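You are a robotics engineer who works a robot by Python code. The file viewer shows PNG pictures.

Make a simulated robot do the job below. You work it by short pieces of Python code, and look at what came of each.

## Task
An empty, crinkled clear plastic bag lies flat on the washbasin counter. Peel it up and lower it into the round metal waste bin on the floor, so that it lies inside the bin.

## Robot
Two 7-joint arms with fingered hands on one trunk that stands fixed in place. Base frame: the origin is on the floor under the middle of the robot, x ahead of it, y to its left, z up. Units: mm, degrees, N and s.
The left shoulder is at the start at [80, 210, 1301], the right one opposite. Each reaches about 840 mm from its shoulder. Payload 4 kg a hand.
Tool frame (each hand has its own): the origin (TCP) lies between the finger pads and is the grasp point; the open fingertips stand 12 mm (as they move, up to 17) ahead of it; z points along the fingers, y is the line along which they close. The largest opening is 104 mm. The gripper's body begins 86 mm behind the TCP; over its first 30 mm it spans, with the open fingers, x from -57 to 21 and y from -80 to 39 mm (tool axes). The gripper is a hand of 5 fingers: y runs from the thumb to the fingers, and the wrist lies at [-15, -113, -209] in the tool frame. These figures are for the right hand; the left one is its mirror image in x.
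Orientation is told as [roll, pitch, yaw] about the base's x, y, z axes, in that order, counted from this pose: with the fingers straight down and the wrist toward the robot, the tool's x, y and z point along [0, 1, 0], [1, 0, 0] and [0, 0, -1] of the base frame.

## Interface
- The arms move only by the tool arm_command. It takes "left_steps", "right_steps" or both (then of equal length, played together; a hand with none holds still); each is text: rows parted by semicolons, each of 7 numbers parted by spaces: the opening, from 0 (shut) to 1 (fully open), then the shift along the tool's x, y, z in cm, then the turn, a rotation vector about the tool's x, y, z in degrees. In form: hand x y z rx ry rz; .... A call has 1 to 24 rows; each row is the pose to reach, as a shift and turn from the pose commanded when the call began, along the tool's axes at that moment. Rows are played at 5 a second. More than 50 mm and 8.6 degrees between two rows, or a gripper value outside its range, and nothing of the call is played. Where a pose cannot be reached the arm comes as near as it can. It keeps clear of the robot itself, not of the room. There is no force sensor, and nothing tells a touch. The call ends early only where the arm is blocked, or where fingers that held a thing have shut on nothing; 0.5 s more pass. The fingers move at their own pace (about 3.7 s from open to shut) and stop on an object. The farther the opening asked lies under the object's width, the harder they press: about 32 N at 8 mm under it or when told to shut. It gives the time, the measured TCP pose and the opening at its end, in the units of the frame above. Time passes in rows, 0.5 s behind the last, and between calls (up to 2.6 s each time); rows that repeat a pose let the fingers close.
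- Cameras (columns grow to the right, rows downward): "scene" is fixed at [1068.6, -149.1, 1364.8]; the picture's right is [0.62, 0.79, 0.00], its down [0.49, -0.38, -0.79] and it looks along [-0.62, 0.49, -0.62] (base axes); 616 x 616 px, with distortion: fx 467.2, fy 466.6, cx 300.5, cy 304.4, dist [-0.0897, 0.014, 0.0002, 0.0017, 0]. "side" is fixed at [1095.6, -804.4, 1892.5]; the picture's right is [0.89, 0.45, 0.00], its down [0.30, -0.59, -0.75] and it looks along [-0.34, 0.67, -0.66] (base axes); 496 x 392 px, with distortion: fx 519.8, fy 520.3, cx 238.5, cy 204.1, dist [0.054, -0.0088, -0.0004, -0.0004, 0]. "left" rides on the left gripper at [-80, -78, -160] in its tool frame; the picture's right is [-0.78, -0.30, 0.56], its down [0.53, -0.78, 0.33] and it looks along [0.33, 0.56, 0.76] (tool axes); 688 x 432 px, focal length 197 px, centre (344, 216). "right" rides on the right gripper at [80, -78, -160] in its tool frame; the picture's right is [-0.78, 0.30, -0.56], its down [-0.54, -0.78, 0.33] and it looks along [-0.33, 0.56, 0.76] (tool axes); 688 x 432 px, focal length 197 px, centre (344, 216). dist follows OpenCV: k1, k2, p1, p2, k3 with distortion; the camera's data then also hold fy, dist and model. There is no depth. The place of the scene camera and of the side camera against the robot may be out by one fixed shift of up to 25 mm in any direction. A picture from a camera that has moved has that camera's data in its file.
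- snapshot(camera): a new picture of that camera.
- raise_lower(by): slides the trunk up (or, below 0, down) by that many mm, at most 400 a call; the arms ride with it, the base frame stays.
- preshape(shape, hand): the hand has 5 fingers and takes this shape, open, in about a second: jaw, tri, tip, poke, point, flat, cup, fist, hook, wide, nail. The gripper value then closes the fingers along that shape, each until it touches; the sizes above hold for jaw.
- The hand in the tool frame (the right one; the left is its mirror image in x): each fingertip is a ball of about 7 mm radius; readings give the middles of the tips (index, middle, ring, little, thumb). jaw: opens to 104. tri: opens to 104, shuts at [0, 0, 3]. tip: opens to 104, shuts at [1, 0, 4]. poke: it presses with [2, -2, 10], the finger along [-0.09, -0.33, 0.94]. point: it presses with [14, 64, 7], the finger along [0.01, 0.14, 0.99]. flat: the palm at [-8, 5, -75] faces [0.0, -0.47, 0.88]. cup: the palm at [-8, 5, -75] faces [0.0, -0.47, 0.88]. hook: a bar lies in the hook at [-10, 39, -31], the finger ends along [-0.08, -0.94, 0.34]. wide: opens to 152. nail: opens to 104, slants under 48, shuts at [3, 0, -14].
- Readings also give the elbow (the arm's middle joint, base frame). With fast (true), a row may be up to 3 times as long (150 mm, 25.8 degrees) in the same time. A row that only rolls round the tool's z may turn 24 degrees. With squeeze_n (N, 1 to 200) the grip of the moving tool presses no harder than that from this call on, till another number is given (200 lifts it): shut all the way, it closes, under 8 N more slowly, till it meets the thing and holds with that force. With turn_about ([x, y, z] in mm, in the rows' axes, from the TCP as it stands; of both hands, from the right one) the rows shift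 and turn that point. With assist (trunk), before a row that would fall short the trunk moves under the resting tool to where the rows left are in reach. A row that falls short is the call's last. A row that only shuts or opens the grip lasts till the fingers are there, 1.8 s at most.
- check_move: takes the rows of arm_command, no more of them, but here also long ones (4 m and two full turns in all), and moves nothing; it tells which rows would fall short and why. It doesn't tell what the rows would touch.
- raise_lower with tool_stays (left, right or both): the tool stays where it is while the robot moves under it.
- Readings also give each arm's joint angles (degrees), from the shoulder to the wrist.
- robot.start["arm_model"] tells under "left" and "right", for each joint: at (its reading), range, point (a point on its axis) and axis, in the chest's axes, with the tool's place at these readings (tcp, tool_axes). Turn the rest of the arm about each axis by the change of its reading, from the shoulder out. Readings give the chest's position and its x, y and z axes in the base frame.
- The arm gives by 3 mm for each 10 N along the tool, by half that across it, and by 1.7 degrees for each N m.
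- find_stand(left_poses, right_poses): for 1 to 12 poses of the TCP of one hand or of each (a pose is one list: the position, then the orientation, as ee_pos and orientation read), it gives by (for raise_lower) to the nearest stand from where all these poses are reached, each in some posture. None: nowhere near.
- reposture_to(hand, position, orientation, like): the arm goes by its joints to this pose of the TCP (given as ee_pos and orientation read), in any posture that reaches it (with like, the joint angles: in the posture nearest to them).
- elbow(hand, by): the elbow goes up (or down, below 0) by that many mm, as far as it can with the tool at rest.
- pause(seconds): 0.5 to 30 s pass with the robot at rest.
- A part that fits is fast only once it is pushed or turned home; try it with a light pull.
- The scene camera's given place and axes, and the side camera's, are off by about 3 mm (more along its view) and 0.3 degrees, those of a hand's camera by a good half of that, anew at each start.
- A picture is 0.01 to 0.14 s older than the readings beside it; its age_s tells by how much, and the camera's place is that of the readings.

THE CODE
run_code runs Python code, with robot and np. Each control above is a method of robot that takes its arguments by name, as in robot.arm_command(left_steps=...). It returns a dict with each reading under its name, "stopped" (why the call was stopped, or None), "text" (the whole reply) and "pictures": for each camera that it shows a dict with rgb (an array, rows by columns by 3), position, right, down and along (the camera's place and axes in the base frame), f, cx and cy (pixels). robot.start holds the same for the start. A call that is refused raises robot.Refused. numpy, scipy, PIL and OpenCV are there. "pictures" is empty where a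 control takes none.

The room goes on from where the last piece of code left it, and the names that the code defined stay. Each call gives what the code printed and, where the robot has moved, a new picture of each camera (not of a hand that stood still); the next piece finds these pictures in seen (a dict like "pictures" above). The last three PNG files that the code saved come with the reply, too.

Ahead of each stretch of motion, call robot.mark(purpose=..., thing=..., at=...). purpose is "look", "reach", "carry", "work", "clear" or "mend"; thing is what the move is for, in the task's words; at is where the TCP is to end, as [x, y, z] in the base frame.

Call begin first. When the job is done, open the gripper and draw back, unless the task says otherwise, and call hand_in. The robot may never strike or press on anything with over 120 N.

Request:
begin()

```text
The code runs in /workdir/runs/start0.
time_s: 0.0
left_ee_pos: [388.5, 414.2, 1086.4]
left_orientation: [0.0, 0.1, 0.0]
left_width: 103.5
left_shape: jaw
left_fingertips: [[-6.1, 58.6, 2.6], [10.1, 59.2, 3.3], [27.9, 59.9, 0.0], [42.9, 57.3, -19.1], [-0.2, -59.5, 1.8]]
left_joint angles: [62.8, 33.3, -17.0, 114.5, 38.2, -112.1, -20.5]
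left_elbow: [140.7, 344.9, 1041.6]
right_ee_pos: [553.2, 16.5, 1100.3]
right_orientation: [0.1, 0.1, 0.0]
right_width: 104.0
right_shape: jaw
right_fingertips: [[5.3, 58.1, 2.7], [-10.9, 58.8, 3.8], [-27.6, 59.0, 0.0], [-42.0, 57.3, -18.5], [0.0, -59.1, 2.1]]
right_joint angles: [-1.8, 58.6, -45.2, 85.3, 14.6, -101.2, 47.3]
right_elbow: [327.0, -218.4, 1132.0]
trunk travel left (down, up): [-676.0, 164.0]
chest position: [3.8, 0.9, 1300.3]
chest axes: [[1.0, 0.0, -0.0025], [0.0, 1.0, -0.0011], [0.0025, 0.0011, 1.0]]
at 0 s; pictures: scene, right, left, side
```

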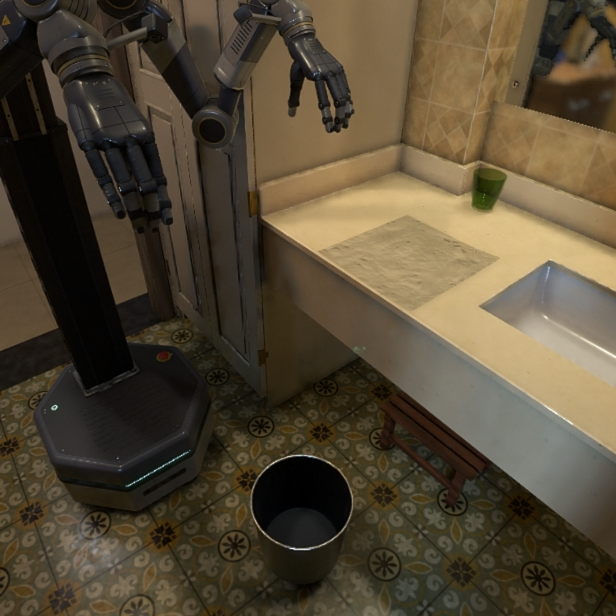

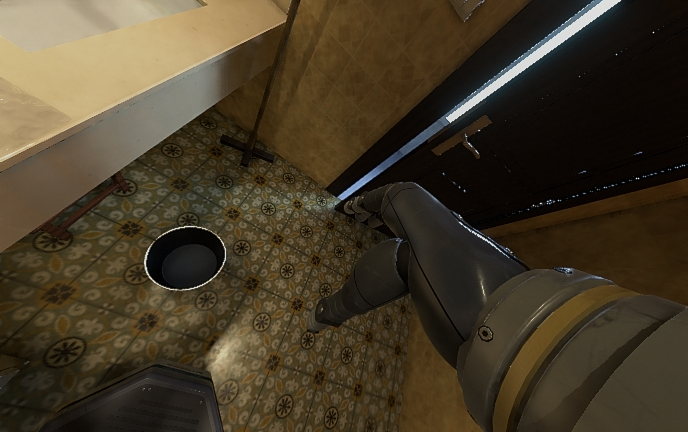

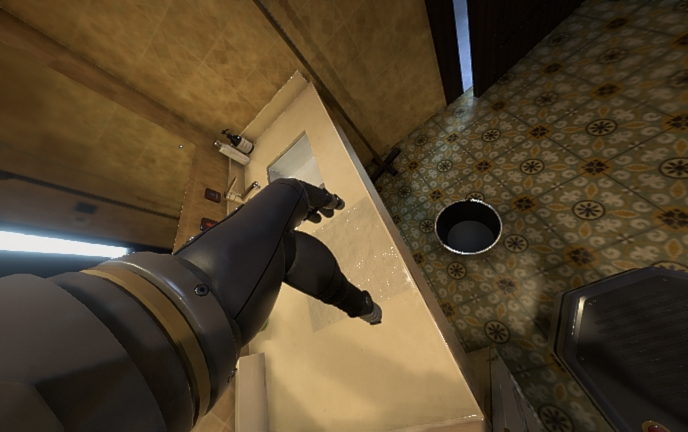

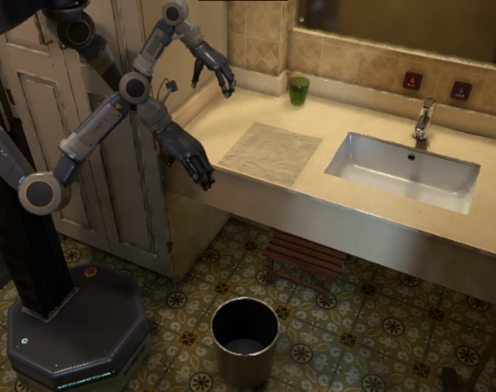

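```python
import cv2, json
from PIL import Image
S=robot.start
print(S.keys())
for k,p in S['pictures'].items():
    print(k,{a:(b if a!='rgb' else b.shape) for a,b in p.items()})
print(S['arm_model'])
def crop(p,box,sc,name):
    im=Image.fromarray(p['rgb']).crop(box)
    im=im.resize((im.width*sc,im.height*sc),Image.BICUBIC); im.save(name)
crop(S['pictures']['scene'],(300,190,520,330),5,'a.png')
crop(S['pictures']['side'],(200,100,340,200),7,'b.png')
crop(S['pictures']['left'],(280,160,520,360),4,'c.png')
```

```text
dict_keys(['stopped', 'text', 'time_s', 'left_ee_pos', 'left_orientation', 'left_width', 'left_shape', 'left_fingertips', 'left_joint angles', 'left_elbow', 'right_ee_pos', 'right_orientation', 'right_width', 'right_shape', 'right_fingertips', 'right_joint angles', 'right_elbow', 'trunk travel left (down, up)', 'chest position', 'chest axes', 'pictures', 'arm_model'])
scene {'position': array([1068.6, -149.1, 1364.8]), 'right': array([0.6178, 0.7863, 0.    ]), 'down': array([ 0.4864, -0.3822, -0.7857]), 'along': array([-0.6178,  0.4854, -0.6186]), 'f': 467.2, 'cx': 300.5, 'cy': 304.4, 'fy': 466.6, 'dist': array([-0.0897,  0.014 ,  0.0002,  0.0017,  0.    ]), 'model': 'radial', 'age_s': 0.088, 'rgb': (616, 616, 3)}
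right {'position': array([ 474.6,   97.4, 1257.8]), 'right': array([ 0.2957, -0.7763,  0.5567]), 'down': array([-0.7772, -0.5344, -0.3323]), 'along': array([ 0.5554, -0.3345, -0.7613]), 'f': 196.9, 'cx': 344.0, 'cy': 216.0, 'age_s': 0.11, 'rgb': (432, 688, 3)}
left {'position': array([ 311.1,  335.8, 1247.8]), 'right': array([-0.2981, -0.7758, -0.5561]), 'down': array([-0.7764,  0.536 , -0.3315]), 'along': array([ 0.5552,  0.333 , -0.7621]), 'f': 196.9, 'cx': 344.0, 'cy': 216.0, 'age_s': 0.113, 'rgb': (432, 688, 3)}
side {'position': array([1095.6, -804.4, 1892.5]), 'right': array([0.8915, 0.4531, 0.    ]), 'down': array([ 0.2995, -0.5892, -0.7504]), 'along': array([-0.34  ,  0.6689, -0.661 ]), 'f': 519.8, 'cx': 238.5, 'cy': 204.1, 'fy': 520.3, 'dist': array([ 0.054 , -0.0088, -0.0004, -0.0004,  0.    ]), 'model': 'radial', 'age_s': 0.09, 'rgb': (392, 496, 3)}
{'left': {'at': [62.81, 33.26, -16.99, 114.46, 38.23, -112.14, -20.49], 'range': [[-107.0, 107.0], [-66.0, 124.0], [-147.0, 147.0], [2.0, 147.0], [-164.0, 164.0], [-115.0, 115.0], [-172.0, 172.0]], 'point': [[76.6, 208.5, 70.5], [76.8, 208.6, 0.5], [99.5, 252.6, -74.6], [140.1, 343.7, -260.5], [174.8, 361.0, -170.5], [269.4, 426.9, -2.1], [311.7, 427.0, -57.9]], 'axis': [[-0.0025, -0.0011, 1.0], [0.8895, -0.457, 0.0017], [-0.2527, -0.4888, 0.835], [0.7394, -0.6541, -0.1592], [-0.4634, -0.323, -0.8252], [0.2787, -0.9371, 0.2103], [-0.6045, -0.001, 0.7966]], 'slides': [False, False, False, False, False, False, False], 'tcp': [383.6, 412.2, -211.0], 'tool_axes': [[0.0002, 1.0, 0.0014], [1.0, -0.0002, 0.0034], [0.0034, 0.0014, -1.0]]}, 'right': {'at': [-1.77, 58.56, -45.2, 85.3, 14.6, -101.19, 47.25], 'range': [[-107.0, 107.0], [-66.0, 124.0], [-147.0, 147.0], [2.0, 147.0], [-164.0, 164.0], [-115.0, 115.0], [-172.0, 172.0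]], 'point': [[76.6, -211.5, 70.1], [76.8, -211.4, 0.1], [153.7, -209.0, -46.7], [326.1, -217.8, -167.8], [349.3, -148.0, -102.9], [433.5, -1.2, 11.0], [475.8, -1.1, -44.8]], 'axis': [[0.0025, 0.0011, -1.0], [0.0308, -0.9995, -0.001], [0.8541, 0.0269, -0.5195], [0.3902, -0.6936, 0.6056], [0.4128, 0.7197, 0.5583], [0.5851, -0.6793, 0.443], [0.6047, 0.0014, -0.7964]], 'slides': [False, False, False, False, False, False, False], 'tcp': [547.7, 14.1, -197.8], 'tool_axes': [[-0.0003, 1.0, 0.0015], [1.0, 0.0003, 0.0036], [0.0036, 0.0015, -1.0]]}}
at 0 s; pictures: a.png, b.png, c.png
```

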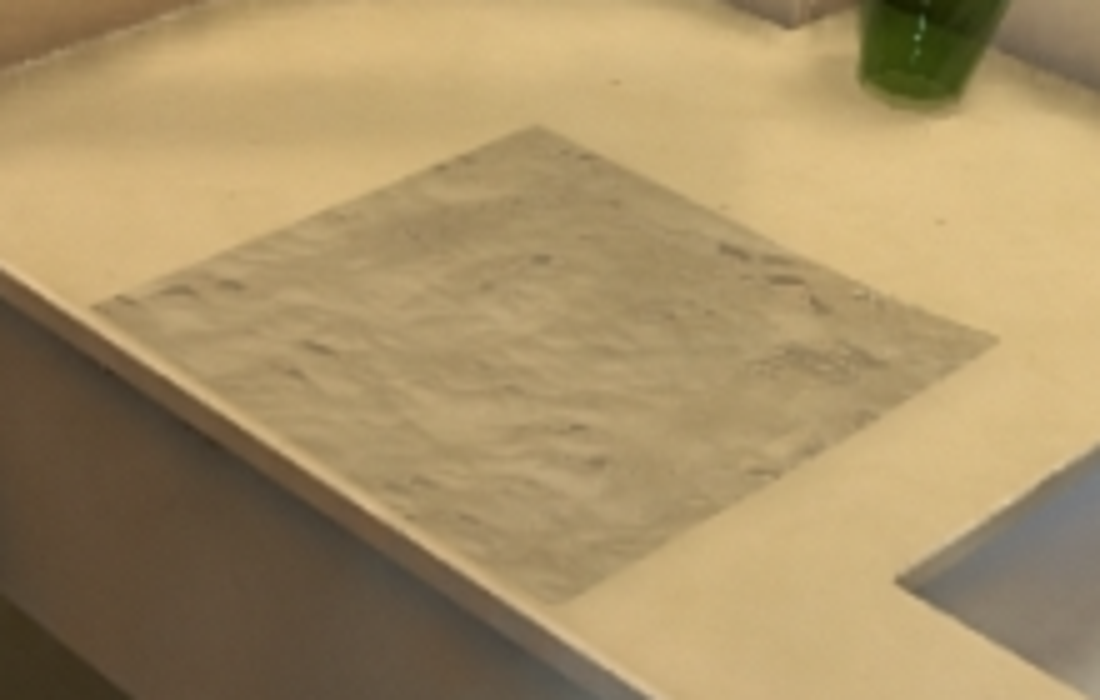

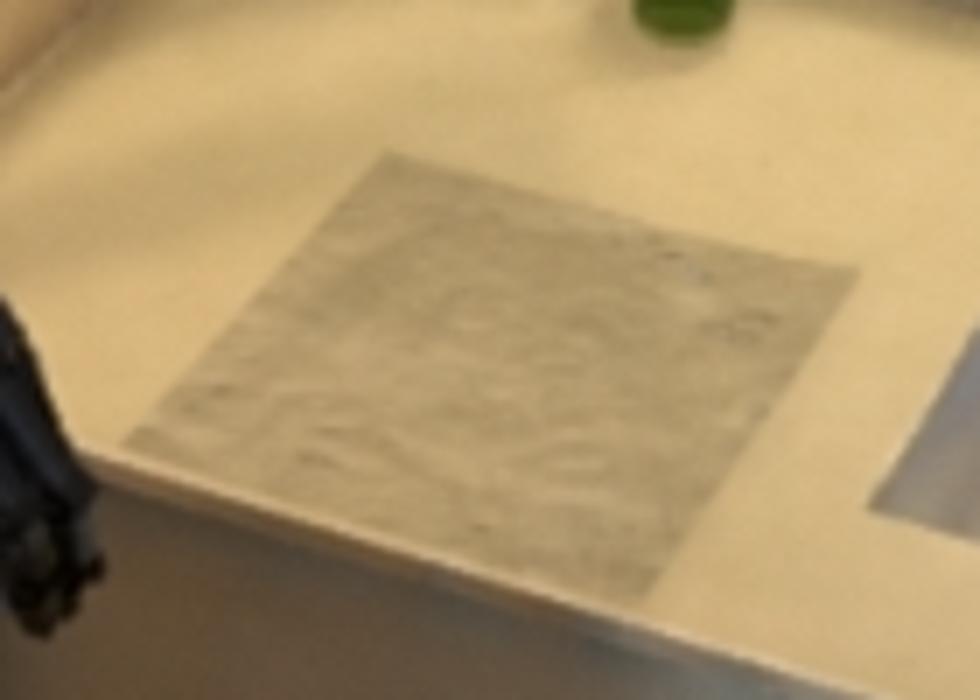

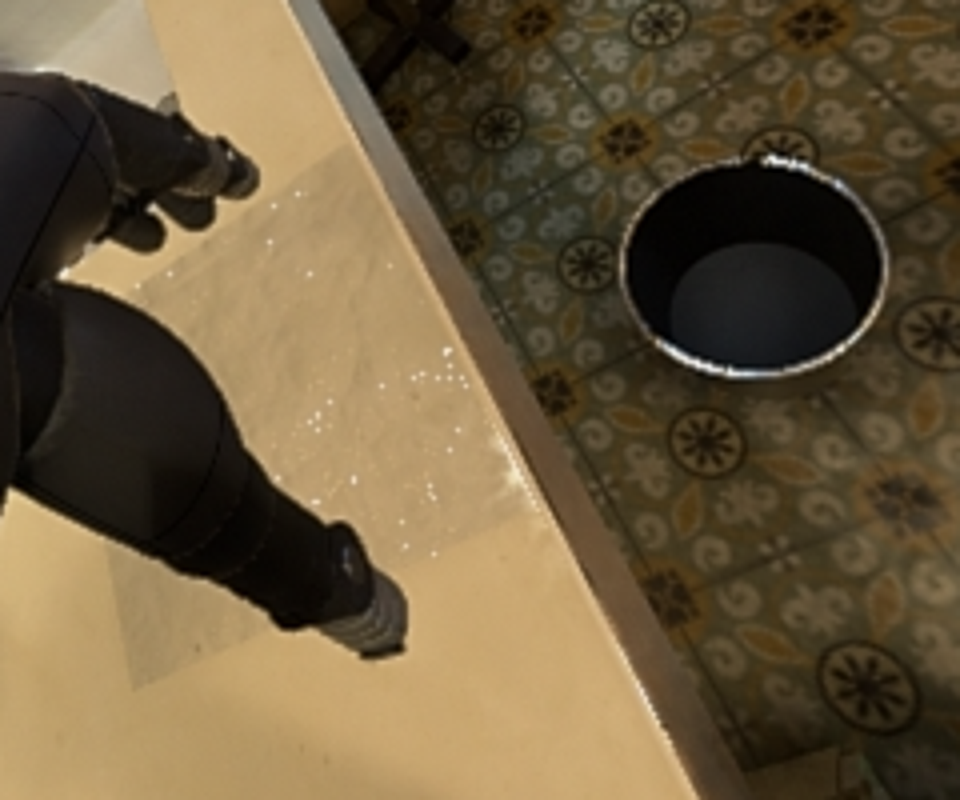

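```python
def ray(p,uv):
    K=np.array([[p['f'],0,p['cx']],[0,p.get('fy',p['f']),p['cy']],[0,0,1]])
    d=p.get('dist',np.zeros(5))
    x,y=cv2.undistortPointsIter(np.array([[uv]],float),K,np.array(d,float),None,None,(3,100,1e-9))[0,0]
    v=x*np.array(p['right'])+y*np.array(p['down'])+np.array(p['along'])
    return np.array(p['position'],float),v/np.linalg.norm(v)
def proj(p,P):
    P=np.atleast_2d(P)-np.array(p['position'])
    R=np.array([p['right'],p['down'],p['along']])
    K=np.array([[p['f'],0,p['cx']],[0,p.get('fy',p['f']),p['cy']],[0,0,1]])
    return cv2.projectPoints((P@R.T).astype(float),np.zeros(3),np.zeros(3),K,np.array(p.get('dist',np.zeros(5)),float))[0][:,0]
def tri(rs):
    A=np.zeros((3,3));b=np.zeros(3)
    for o,v in rs:
        M=np.eye(3)-np.outer(v,v);A+=M;b+=M@o
    X=np.linalg.solve(A,b)
    return X,[np.linalg.norm(np.cross(X-o,v)) for o,v in rs]
def onz(p,uv,z):
    o,v=ray(p,uv);return o+v*(z-o[2])/v[2]
np.set_printoptions(precision=1,suppress=True)
P0=S['pictures']
sc=lambda x,y:(300+(x+.5)/5-.5,190+(y+.5)/5-.5)
sd=lambda x,y:(200+(x+.5)/7-.5,100+(y+.5)/7-.5)
lf=lambda x,y:(280+(x+.5)/4-.5,160+(y+.5)/4-.5)
pts={'A nearleft':(sc(90,307),sd(120,443),None),'B farleft':(sc(537,124),sd(387,150),lf(133,692)),'C farright':(sc(1001,339),sd(863,268),None),'D nearright':(sc(555,607),sd(640,604),lf(349,146)),'sink':(sc(895,580),sd(866,510),lf(180,100))}
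for k,(a,b,c) in pts.items():
    rs=[ray(P0['scene'],a),ray(P0['side'],b)]
    print(k,tri(rs))
    if c: print('   ',tri(rs+[ray(P0['left'],c)]), tri([rs[0],ray(P0['left'],c)]))
crop(P0['right'],(0,0,300,260),4,'a.png')
crop(P0['scene'],(230,430,380,600),6,'b.png')
crop(P0['left'],(230,60,520,432),3,'c.png')
```

```text
A nearleft (array([372.2, 450.2, 803.2]), [np.float64(4.482563649099805), np.float64(4.482563649099647)])
B farleft (array([367.9, 763.3, 795.3]), [np.float64(4.24361674957489), np.float64(4.243616749574715)])
    (array([384.5, 732.6, 811.6]), [np.float64(4.506449276011452), np.float64(8.716991462686089), np.float64(7.159530515945292)]) (array([385.1, 733.4, 805.3]), [np.float64(3.6601083750194436), np.float64(3.6601083750195444)])
C farright (array([640.1, 782.2, 789.7]), [np.float64(3.8033380066277718), np.float64(3.803338006627762)])
D nearright (array([650.6, 451.4, 802.8]), [np.float64(4.3558983225948795), np.float64(4.355898322594981)])
    (array([650.9, 446.2, 804.2]), [np.float64(3.233297831478913), np.float64(6.6512332855614344), np.float64(5.694536819296425)]) (array([651.5, 444.8, 799.8]), [np.float64(2.7537207043165894), np.float64(2.753720704316644)])
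sink (array([712.4, 594.2, 783. ]), [np.float64(3.097933440733689), np.float64(3.097933440733453)])
    (array([740.1, 528.2, 840.7]), [np.float64(9.096603309475881), np.float64(8.803775649962223), np.float64(9.740001567414255)]) (array([746.7, 530.9, 838. ]), [np.float64(7.603184240945019), np.float64(7.603184240944661)])
at 0 s; pictures: a.png, b.png, c.png
```

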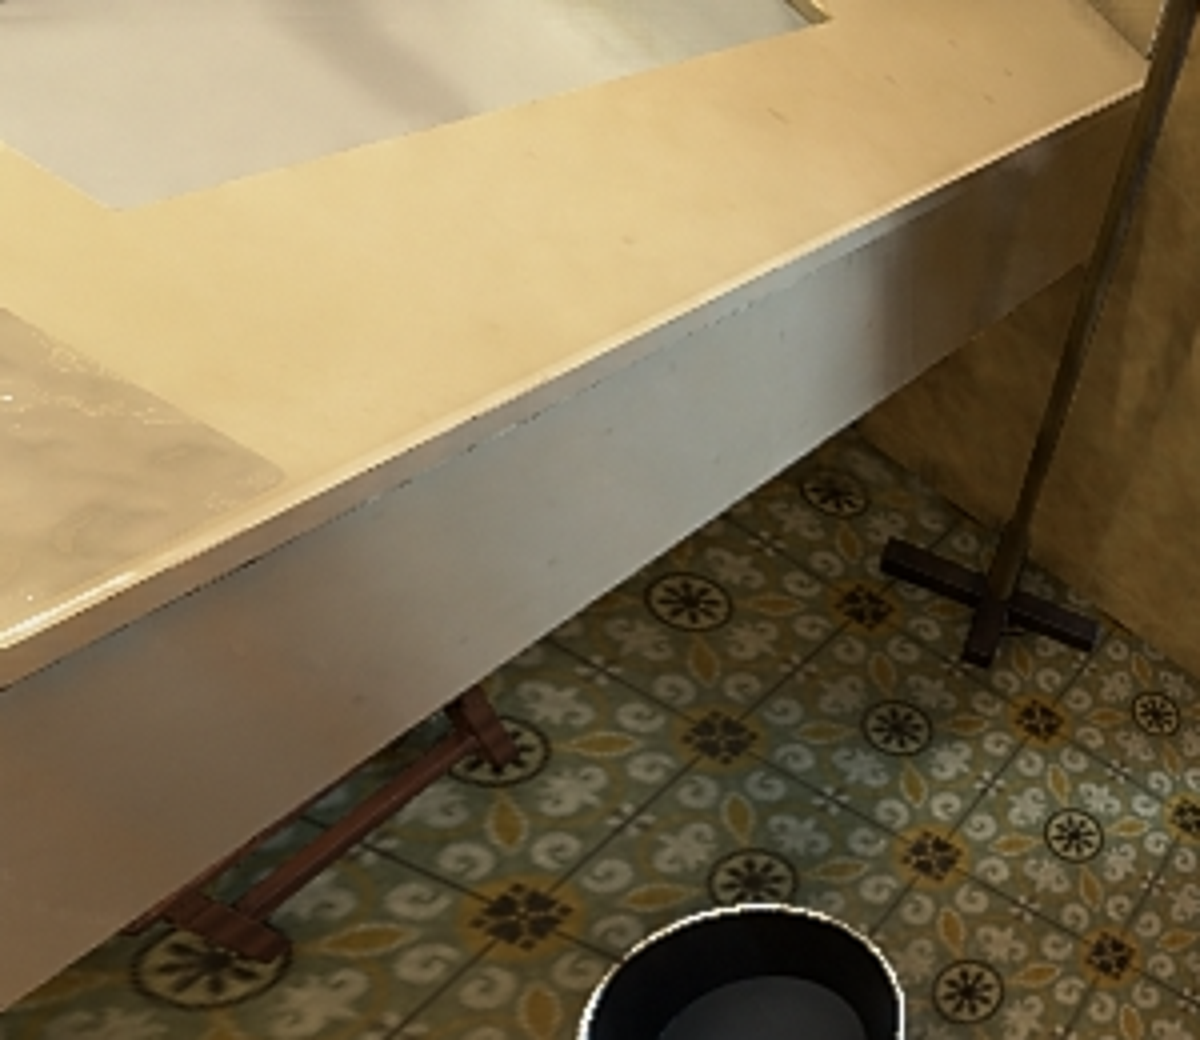

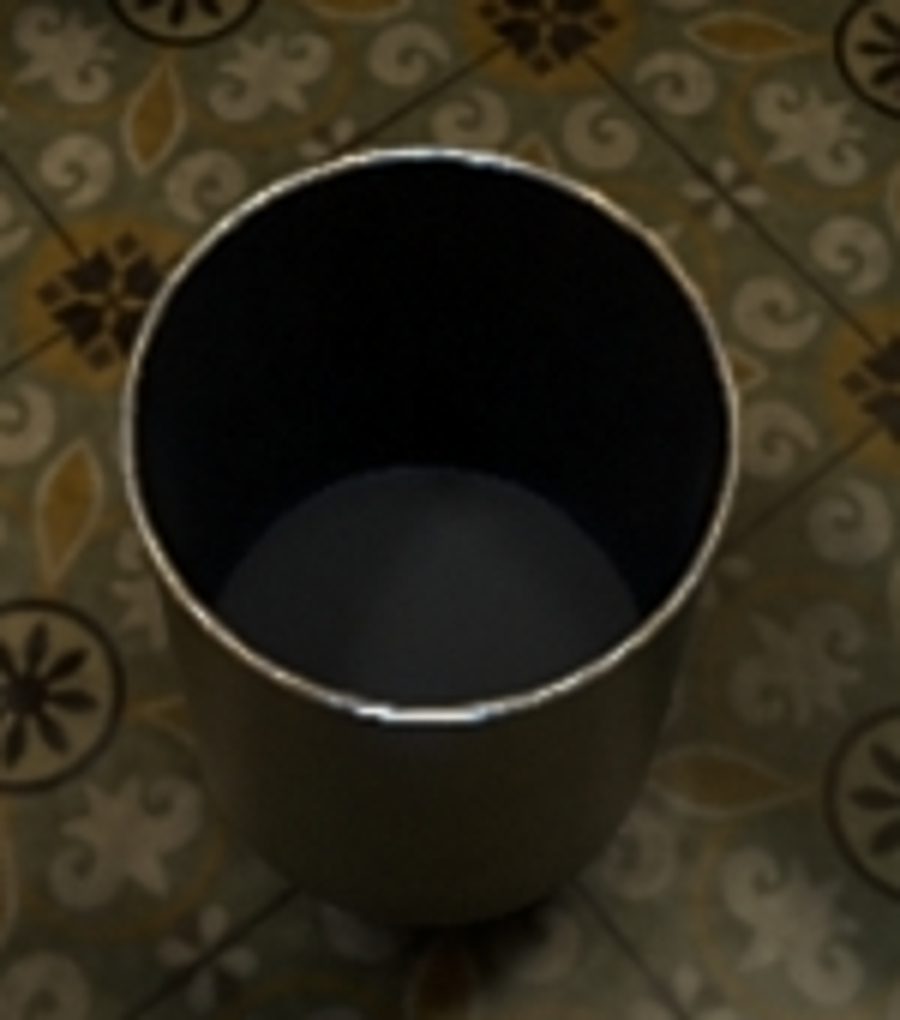

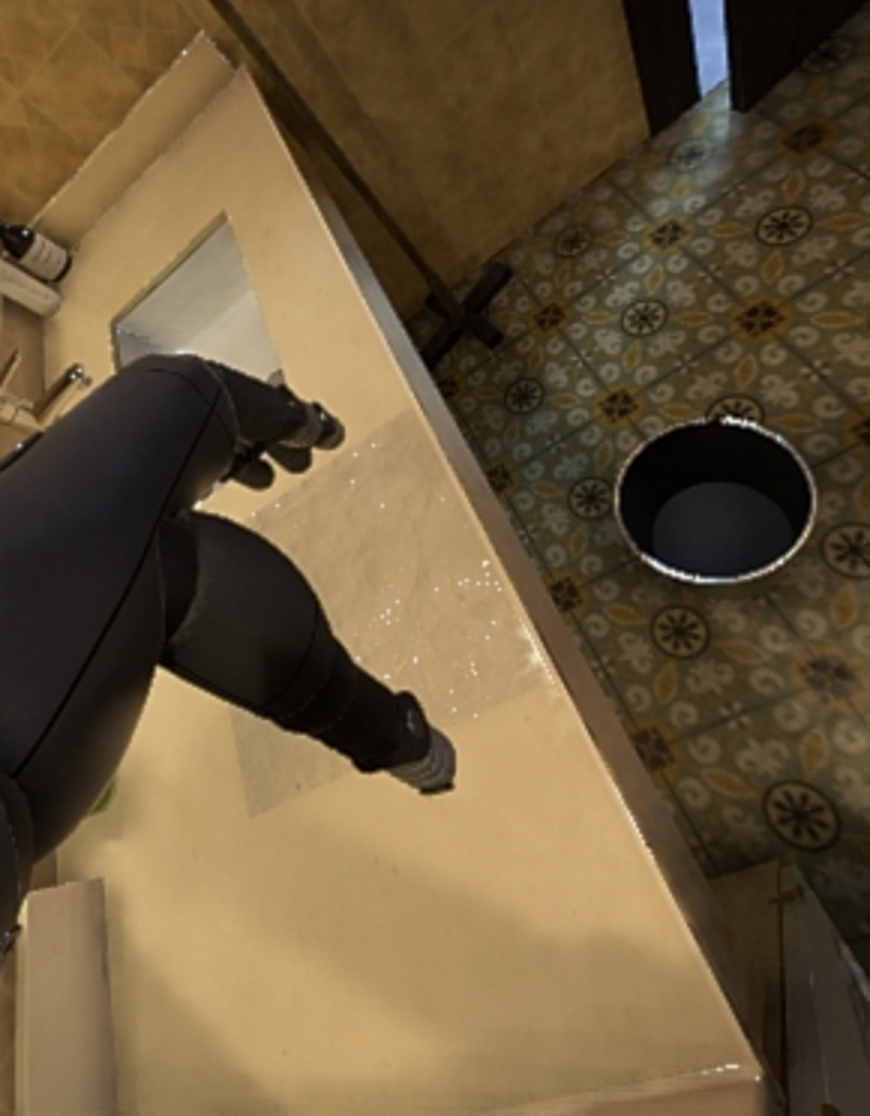

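```python
def rect(p,z,x0,x1,y0,y1,res):
    xs=np.arange(x0,x1,res);ys=np.arange(y1,y0,-res)
    X,Y=np.meshgrid(xs,ys)
    Pw=np.stack([X.ravel(),Y.ravel(),np.full(X.size,z)],1).astype(float)
    Q=(Pw-p['position'])@np.array([p['right'],p['down'],p['along']]).T
    x=Q[:,0]/Q[:,2];y=Q[:,1]/Q[:,2]
    k1,k2,p1,p2,k3=p.get('dist',np.zeros(5));r2=x*x+y*y
    xd=x*(1+k1*r2+k2*r2*r2)+2*p1*x*y+p2*(r2+2*x*x);yd=y*(1+k1*r2+k2*r2*r2)+p1*(r2+2*y*y)+2*p2*x*y
    u=xd*p['f']+p['cx'];v=yd*p.get('fy',p['f'])+p['cy']
    u[Q[:,2]<=0]=-10
    return cv2.remap(p['rgb'],u.reshape(X.shape).astype('f'),v.reshape(X.shape).astype('f'),cv2.INTER_CUBIC)
ims=[np.clip(rect(P0[k],0,0,1400,-500,900,2.5).astype(float)*2,0,255).astype('uint8') for k in ['scene','side','left','right']]
Image.fromarray(np.vstack([np.hstack(ims[:2]),np.hstack(ims[2:])])).save('a.png')
ims=[rect(P0[k],800,100,1500,300,1100,2) for k in ['scene','side','left','right']]
Image.fromarray(np.vstack([np.hstack(ims[:2]),np.hstack(ims[2:])])).save('b.png')
```

```text
at 0 s; pictures: a.png, b.png
```

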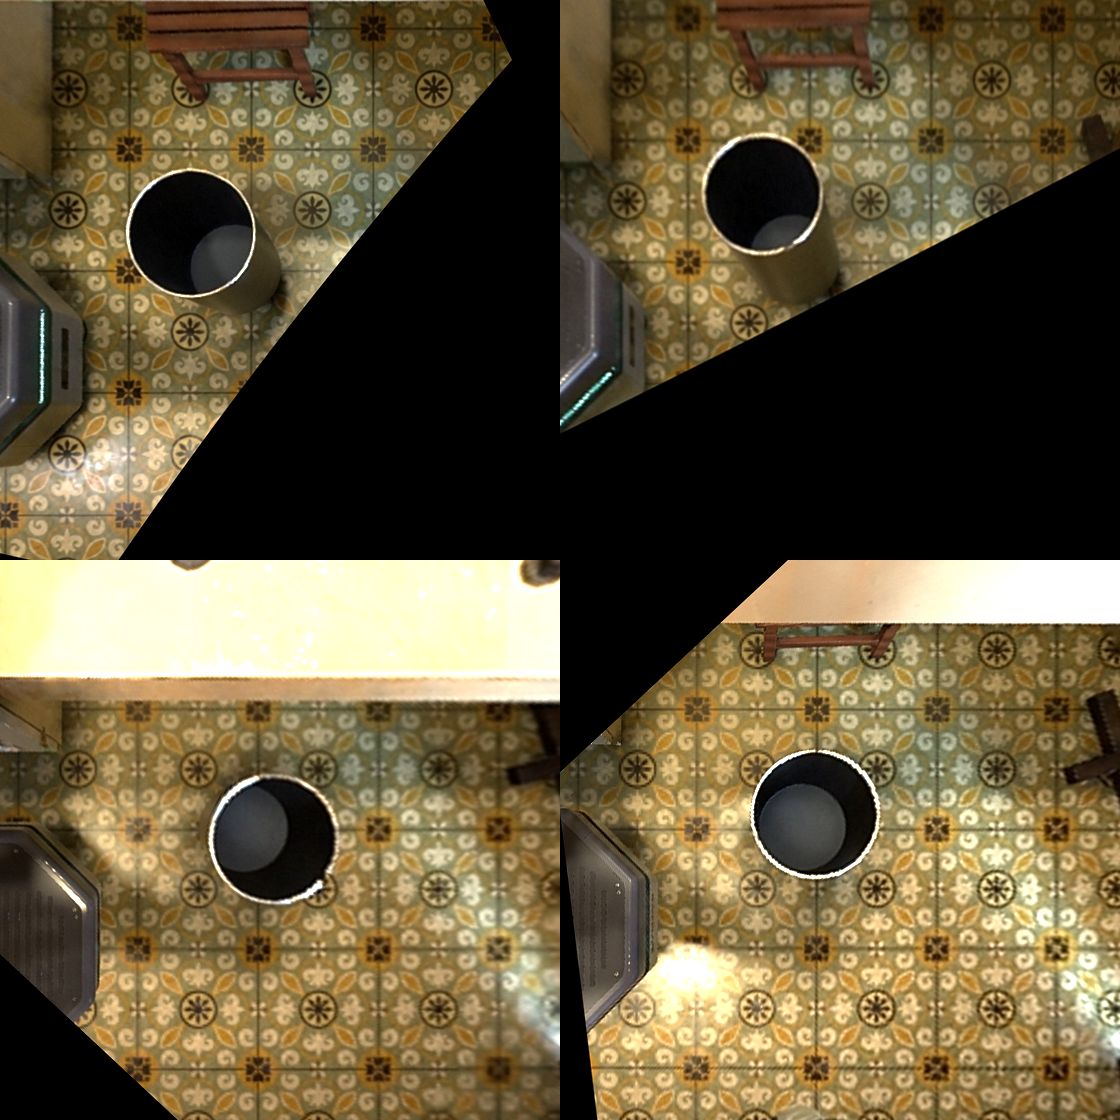

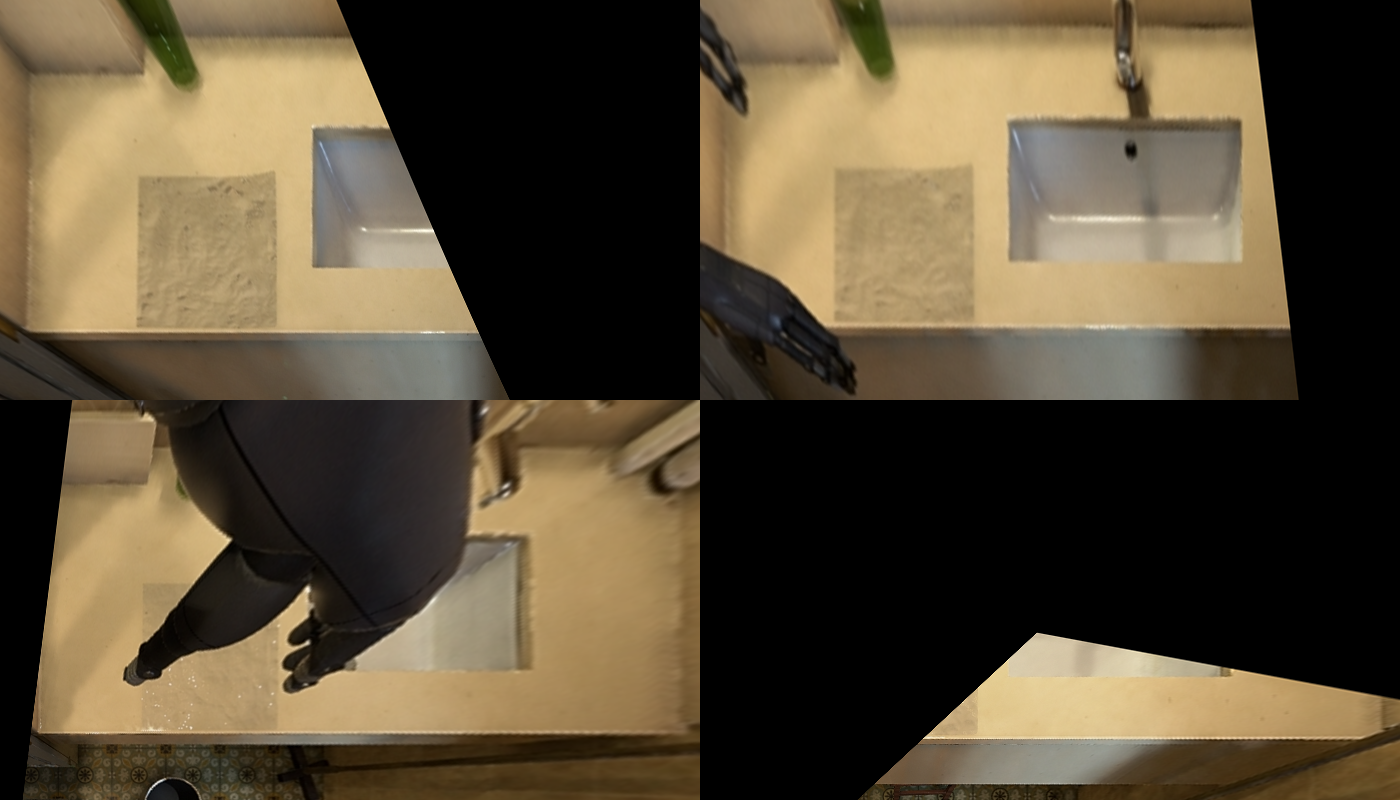

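```python
from scipy.optimize import least_squares
from scipy.spatial.transform import Rotation as Rot
def g(im):
    a=cv2.cvtColor(im,cv2.COLOR_RGB2GRAY).astype('f');a=np.log(a+5);return a-cv2.GaussianBlur(a,(0,0),12)
RF={k:g(rect(P0[k],0,0,1400,-500,900,2.5)) for k in P0}
guess={'scene':{(0,0):(129,149),(1,0):(251,149),(2,0):(373,149),(0,2):(128,393),(0,3):(128,515),(0,-1):(130,28),(2,-1):(373,28),(-.5,-.5):(69,89),(2.5,-.5):(434,89),(-.5,.5):(68,210),(1.5,.5):(312,210),(.5,1.5):(190,332),(-.5,2.5):(67,454)},
'side':{(0,0):(128,141),(2,0):(371,140),(0,1):(128,262),(-.5,-.5):(67,80),(2.5,-.5):(432,79),(3.5,-.5):(552,79),(3,0):(492,140),(-.5,.5):(67,201),(1.5,.5):(310,201),(2,-1):(371,19),(.5,1.5):(189,322)},
'left':{(0,1):(138,270),(2,1):(378,269),(3,1):(498,269),(0,2):(138,390),(1,2):(258,390),(2,2):(378,389),(3,2):(498,389),(1,3):(258,509),(2,3):(378,509),(-.5,.5):(78,209),(2.5,.5):(438,209),(2.5,1.5):(438,329),(1.5,2.5):(318,449),(.5,2.5):(198,449),(2.5,2.5):(438,449)},
'right':{(0,0):(137,149),(1,0):(257,149),(2,0):(377,149),(3,0):(497,149),(0,1):(137,269),(2,1):(377,269),(3,1):(497,269),(1,2):(257,389),(2,2):(377,389),(3,2):(497,389),(0,3):(137,509),(1,3):(257,509),(2,3):(377,509),(-.5,.5):(77,209),(2.5,-.5):(437,89),(2.5,.5):(437,209),(2.5,1.5):(437,329),(1.5,2.5):(317,449)}}
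obs=[]
for k,d in guess.items():
    for ij,(u,v) in d.items():
        r=17;m=5
        if u-r-m<0 or v-r-m<0 or u+r+m+1>560: continue
        T=RF[k][v-r:v+r+1,u-r:u+r+1][::-1,::-1].copy()
        M=cv2.matchTemplate(RF[k][v-r-m:v+r+m+1,u-r-m:u+r+m+1],T,cv2.TM_CCOEFF_NORMED)
        b,a=np.unravel_index(M.argmax(),M.shape)
        if min(a,b)==0 or max(a,b)==2*m or M.max()<.55: continue
        da=.5*(M[b,a-1]-M[b,a+1])/(M[b,a-1]-2*M[b,a]+M[b,a+1]);db=.5*(M[b-1,a]-M[b+1,a])/(M[b-1,a]-2*M[b,a]+M[b+1,a])
        uu=u+(a+da-m)/2;vv=v+(b+db-m)/2
        obs.append((k,ij,proj(P0[k],[uu*2.5,900-vv*2.5,0])[0]))
print(len(obs))
names=['scene','side','left','right']
def cam(x,k):
    i=names.index(k);p=dict(P0[k]);q=x[7+6*i:13+6*i]
    p['position']=P0[k]['position']+q[:3]+(x[4:7] if i<2 else 0)
    R=Rot.from_rotvec(np.radians(q[3:])).as_matrix()
    for a in['right','down','along']:p[a]=R@P0[k][a]
    return p
def res(x):
    C={k:cam(x,k) for k in names};r=[]
    c,s=np.cos(x[3]),np.sin(x[3])
    for k,(i,j),uv in obs:
        W=[x[0]+x[2]*(c*i+s*j),x[1]+x[2]*(s*i-c*j),0]
        r+=list((proj(C[k],W)[0]-uv)/.25)
    r+=list(x[4:7]/15)
    for i in range(4):
        q=x[7+6*i:13+6*i];f=1 if i<2 else .55
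        r+=list(q[:3]/(2.5*f))+list(q[3:]/(.25*f))
    return np.array(r)
x0=np.zeros(31);x0[:3]=[344,527,300]
sol=least_squares(res,x0);x=sol.x
np.set_printoptions(precision=2,suppress=True)
print(sol.cost,x[:7]);print(x[7:].reshape(4,6))
C={k:cam(x,k) for k in names}
ims=[rect(C[k],790,300,1300,380,900,1.25) for k in names]
Image.fromarray(np.vstack([np.hstack(ims[:2]),np.hstack(ims[2:])])).save('b.png')
rt=lambda x,y:((x+.5)/4-.5,(y+.5)/4-.5)
pts2={'A':{'scene':sc(90,307),'side':sd(120,443)},'B':{'scene':sc(537,124),'side':sd(387,150),'left':lf(133,692)},'C':{'scene':sc(1001,339),'side':sd(863,268)},'D':{'scene':sc(555,607),'side':sd(640,604),'left':lf(349,146),'right':rt(291,476)},'sink':{'scene':sc(895,580),'side':sd(866,510),'right':rt(113,211)}}
for n,d in pts2.items(): print(n,tri([ray(C[k],uv) for k,uv in d.items()]))
```

```text
52
9.003797148330854 [341.33 527.68 299.47  -0.     2.71   1.42 -23.53]
[[-0.71  0.86 -1.3   0.35 -0.16 -0.07]
 [ 0.79 -0.82  0.65 -0.12 -0.18 -0.07]
 [-0.23  0.04 -0.95  0.03  0.13 -0.05]
 [ 0.21 -0.06  0.89 -0.    0.04  0.06]]
A (array([381.2 , 450.42, 780.3 ]), [np.float64(0.1928749070027574), np.float64(0.1928749070029792)])
B (array([385.97, 748.24, 782.54]), [np.float64(0.369500133684167), np.float64(0.577890782105238), np.float64(0.21813829771393592)])
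C (array([659.52, 751.08, 787.85]), [np.float64(0.3230433907597117), np.float64(0.32304339075973737)])
D (array([659.97, 446.89, 783.45]), [np.float64(1.1860481776827707), np.float64(0.9334283939222183), np.float64(1.0792460179702676), np.float64(1.0247920996825546)])
sink (array([728.01, 572.24, 777.41]), [np.float64(2.014334236860423), np.float64(0.9007824079654925), np.float64(1.193945403569932)])
at 0 s; pictures: b.png
```

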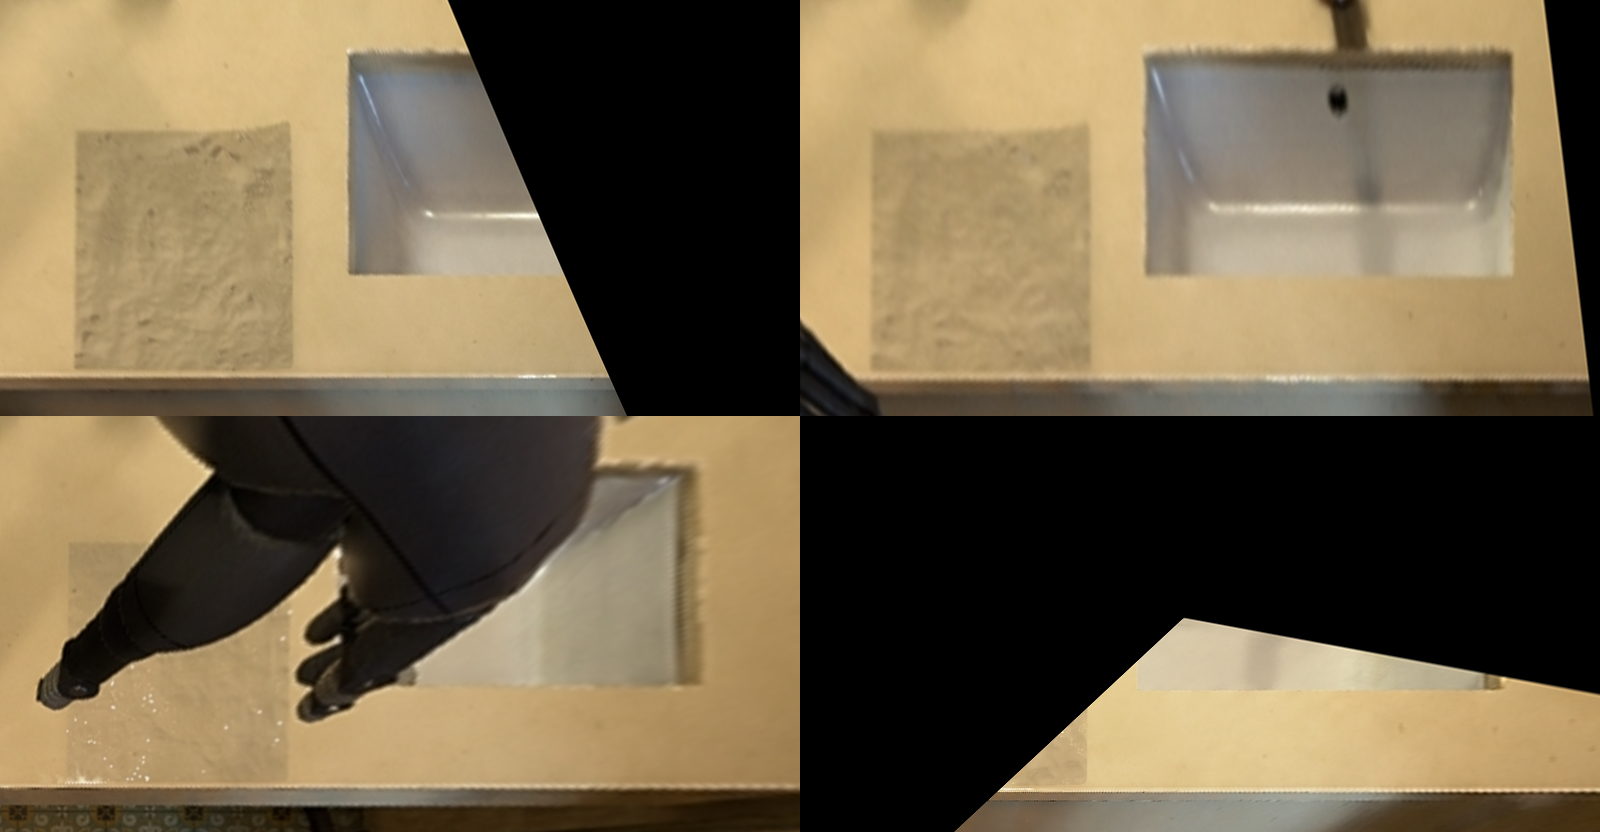

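```python
rim0={'scene':(191,233,63),'side':(203,193,60),'left':(273,279,63),'right':(256,255,63)}
rimobs={}
for k,(u,v,r) in rim0.items():
    im=cv2.cvtColor(rect(P0[k],0,0,1400,-500,900,2.5),cv2.COLOR_RGB2GRAY).astype('f')
    L=[]
    for a in np.radians(np.arange(0,360,10)):
        rr=np.arange(r-6,r+6,.25);uu=u+rr*np.cos(a);vv=v+rr*np.sin(a)
        val=cv2.remap(im,uu[None].astype('f'),vv[None].astype('f'),cv2.INTER_LINEAR)[0];i=val.argmax()
        L.append(proj(P0[k],[uu[i]*2.5,900-vv[i]*2.5,0])[0])
    rimobs[k]=L
def rr_(q):
    return np.array([np.linalg.norm(onz(C[k],uv,q[2])[:2]-q[:2])-q[3] for k in rimobs for uv in rimobs[k]])
s=least_squares(rr_,[600,220,280,120],loss='soft_l1');BIN=s.x;print('bin',BIN,np.std(s.fun))
ims=[rect(C[k],780,340,800,400,800,.8) for k in names]
ims=[np.clip((i.astype('f')-np.median(i[300:450,420:470],axis=(0,1)))*2.5+170,0,255).astype('uint8') for i in ims]
Image.fromarray(np.vstack([np.hstack(ims[:2]),np.hstack(ims[2:])])).save('b.png')
import inspect
print([m for m in dir(robot) if not m.startswith('_')])
```

```text
bin [603.93 230.96 258.05 125.71] 1.5083771225309848
['Refused', 'start']
at 0 s; pictures: b.png
```

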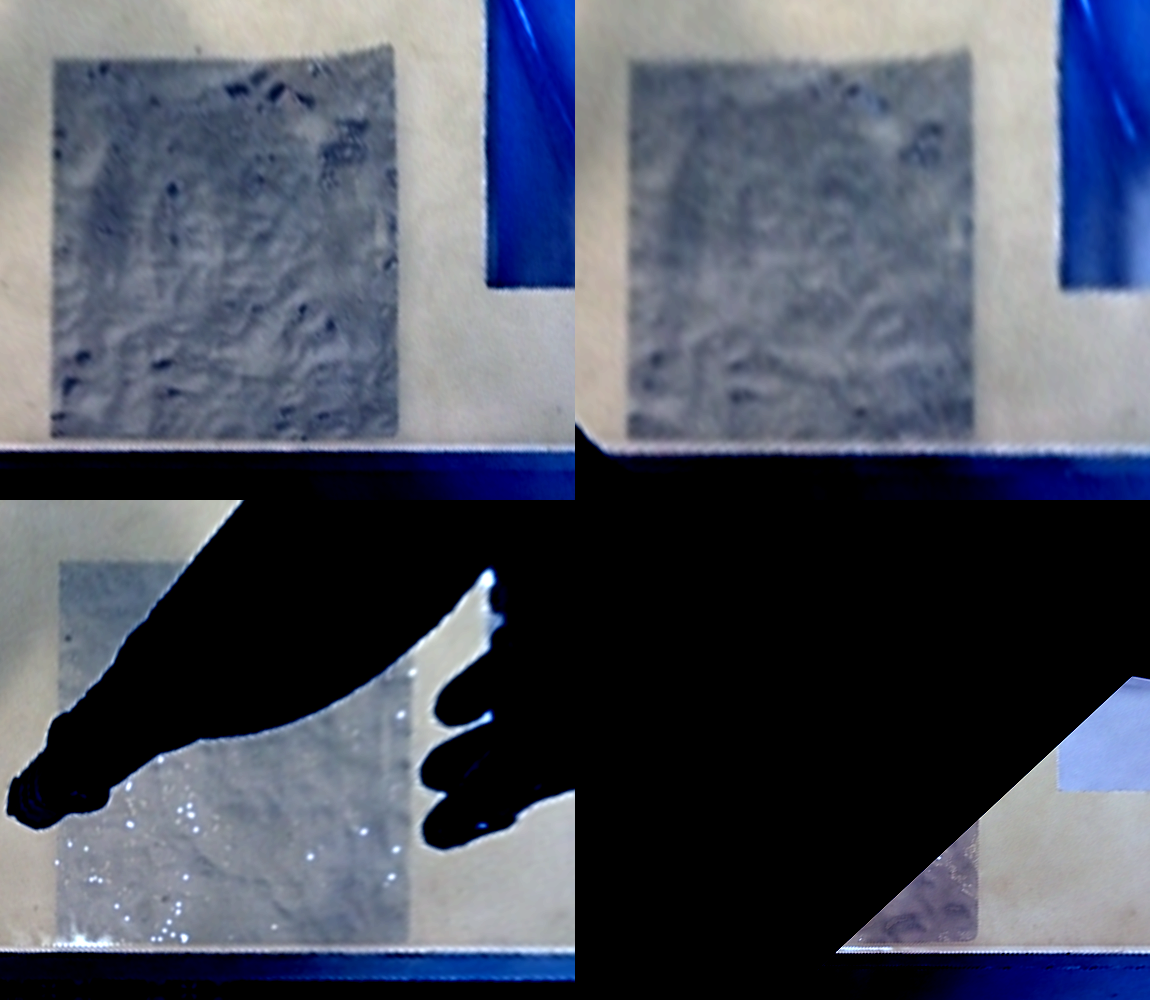

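```python
from scipy.spatial.transform import Slerp
R0=np.array([[0,1,0],[1,0,0],[0,0,-1.]]).T
def Rof(rpy): return Rot.from_euler('xyz',rpy,degrees=True).as_matrix()@R0
def rows(p0,rpy0,poses):
    Ra=Rof(rpy0);out=[]
    for gr,p,rpy in poses:
        d=Ra.T@(np.array(p,float)-p0)/10;rv=Rot.from_matrix(Ra.T@Rof(rpy)).as_rotvec(degrees=True)
        out.append(' '.join(f'{v:.3f}' for v in [gr,*d,*rv]))
    return '; '.join(out)
cur=np.array(S['left_ee_pos']);curo=np.array(S['left_orientation'])
for yaw in [0,30,45,60,90]:
    tgt=np.array([521,598,790]);n=12
    ps=[(1,cur+(tgt-cur)*t,[0,0,yaw*t]) for t in np.linspace(0,1,n+1)[1:]]
    r=robot.check_move(left_steps=rows(cur,curo,ps));print(yaw,r['text'])
    print(robot.find_stand(left_poses=[[521,598,788,0,0,yaw],[540,560,1010,0,0,yaw]])['text'])
for z in [300,220,150,100]:
    print(z,robot.find_stand(left_poses=[[620,231,z,0,0,0]])['text'])
print(onz(C['scene'],(268,407),0),onz(C['side'],(176,281),0),onz(C['scene'],(262,218),780))
print(tri([ray(C['scene'],(483,207)),ray(C['side'],(297,103))]))
```

```text
0 every row is in reach
left fingertips at the last pose, as now bent (base frame): [[579.0, 591.0, 789.0], [580.0, 608.0, 788.0], [581.0, 625.0, 792.0], [578.0, 640.0, 811.0], [462.0, 597.0, 789.0]]
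by: -200.0
30 every row is in reach
left fingertips at the last pose, as now bent (base frame): [[574.0, 621.0, 789.0], [566.0, 636.0, 788.0], [559.0, 652.0, 791.0], [548.0, 663.0, 810.0], [470.0, 568.0, 789.0]]
by: -200.0
45 every row is in reach
left fingertips at the last pose, as now bent (base frame): [[566.0, 634.0, 789.0], [555.0, 647.0, 787.0], [543.0, 659.0, 791.0], [531.0, 668.0, 810.0], [479.0, 556.0, 789.0]]
by: -200.0
60 every row is in reach
left fingertips at the last pose, as now bent (base frame): [[555.0, 645.0, 788.0], [541.0, 654.0, 787.0], [526.0, 663.0, 791.0], [512.0, 668.0, 810.0], [491.0, 546.0, 789.0]]
by: -200.0
90 every row is in reach
left fingertips at the last pose, as now bent (base frame): [[527.0, 655.0, 788.0], [510.0, 656.0, 787.0], [493.0, 657.0, 791.0], [478.0, 654.0, 810.0], [521.0, 538.0, 789.0]]
by: -200.0
300 by: -600.0
220 by: -600.0
150 by: -600.0
100 by: None
[137.85 448.07  -0.  ] [133.78 467.97   0.  ] [170.99 441.17 780.  ]
(array([477.81, 953.56, 779.04]), [np.float64(2.2922662807360803), np.float64(2.2922662807358796)])
at 0 s; pictures: scene, side
```

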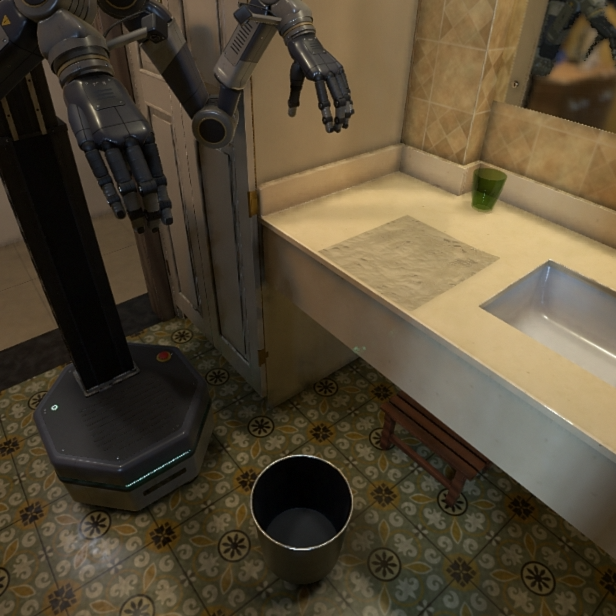

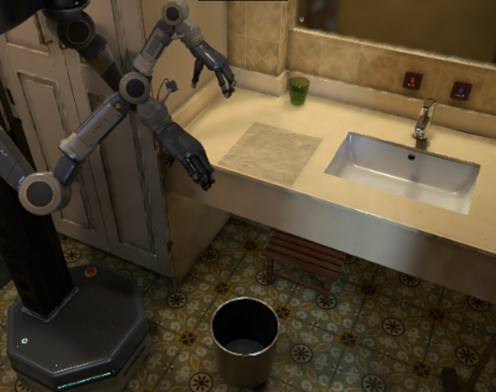

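```python
def ease(n,a=.25):
    t=(np.arange(n)+.5)/n;v=np.minimum(1,np.minimum(t,1-t)/a+.15);return np.cumsum(v)/v.sum()
def show(r):
    for k in ['stopped','time_s','left_ee_pos','left_orientation','left_width','left_fingertips','left_joint angles','left_elbow','right_ee_pos','chest position']:
        print(k,r.get(k))
def go(ps,**kw):
    global cur,curo,last
    r=robot.arm_command(left_steps=rows(cur,curo,ps),**kw)
    cur=np.array(ps[-1][1],float);curo=np.array(ps[-1][2],float);last=r;show(r);return r
tgt=np.array([521,598,835.]);ctl=np.array([515,590,960.])
ps=[(1-.2*t,(1-t)**2*cur+2*t*(1-t)*ctl+t*t*tgt,[0,0,90*t]) for t in ease(15)]
print(robot.check_move(left_steps=rows(cur,curo,ps+[(0,[521,598,788],[0,0,90]),(0,[530,570,1030],[0,0,90]),(0,[604,231,1000],[0,0,20]),(0,[604,231,760],[0,0,0])]))['text'])
robot.mark(purpose='reach',thing='clear plastic bag',at=[521,598,790])
r=go(ps)
```

```text
every row is in reach
left fingertips at the last pose, as now bent (base frame): [[662.0, 224.0, 759.0], [663.0, 241.0, 758.0], [664.0, 258.0, 762.0], [661.0, 273.0, 781.0], [545.0, 230.0, 759.0]]
stopped None
time_s 4.1
left_ee_pos [520.7, 597.6, 834.9]
left_orientation [0.0, 0.0, 89.8]
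left_width 84.4
left_fingertips [[-6.6, 49.1, 3.7], [10.8, 48.5, 3.9], [26.7, 48.5, -0.5], [43.5, 49.8, -14.8], [0.2, -50.2, 2.5]]
left_joint angles [37.5, 46.8, -14.2, 33.6, -25.0, -63.9, 71.7]
left_elbow [241.9, 337.7, 1081.3]
right_ee_pos [553.2, 16.0, 1100.6]
chest position [2.7, 1.7, 1301.3]
at 4 s; pictures: scene, left, side
```

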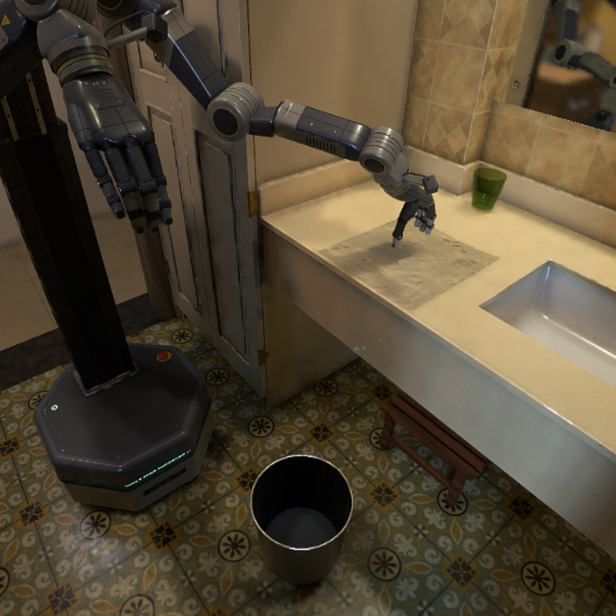

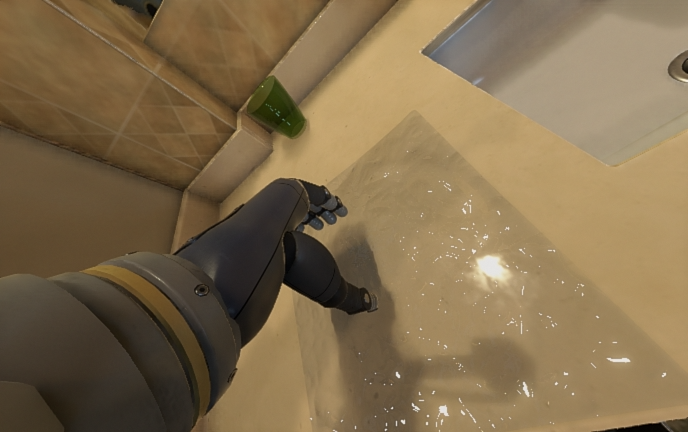

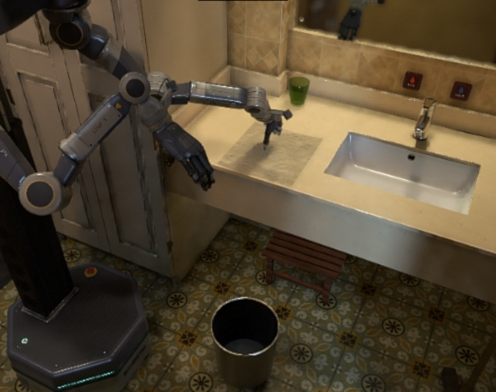

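```python
P1=dict(seen)
def fix(k,p):
    q=dict(C[k]);q['rgb']=p['rgb'];return q
L=P1['left']
crop(L,(380,20,688,200),4,'a.png')
print(tri([ray(L,(613,166)),ray(C['scene'],sc(895,580)),ray(C['side'],sd(866,510)),ray(C['right'],rt(113,211))]))
print(tri([ray(L,(415,109)),ray(C['scene'],sc(1001,339)),ray(C['side'],sd(863,268))]))
print(tri([ray(L,(420.5,52)),ray(C['scene'],(549,260.5)),ray(C['side'],(349,131))]))
ims=[rect(p,780,340,800,400,900,.8) for p in [L,fix('scene',P1['scene'])]]
Image.fromarray(np.hstack(ims)).save('b.png')
im=cv2.resize(P1['scene']['rgb'][170:290,350:470],None,fx=8,fy=8,interpolation=cv2.INTER_CUBIC)
for t in last['left_fingertips']:
    W=np.array(last['left_ee_pos'])+Rof(last['left_orientation'])@t
    u,v=proj(C['scene'],W)[0];cv2.circle(im,(int((u-350+.5)*8),int((v-170+.5)*8)),24,(255,0,0),1)
Image.fromarray(im).save('c.png')
```

```text
(array([728.71, 571.9 , 778.39]), [np.float64(2.3492781755097725), np.float64(1.3826460079321643), np.float64(1.6417443794682283), np.float64(1.9559992053506552)])
(array([661.69, 746.64, 791.82]), [np.float64(1.8983280616735458), np.float64(0.7855761550306095), np.float64(1.361532939177527)])
(array([728.16, 854.23, 777.93]), [np.float64(3.3816699615468013), np.float64(2.145355065350097), np.float64(2.0493358879248964)])
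at 4 s; pictures: a.png, b.png, c.png
```

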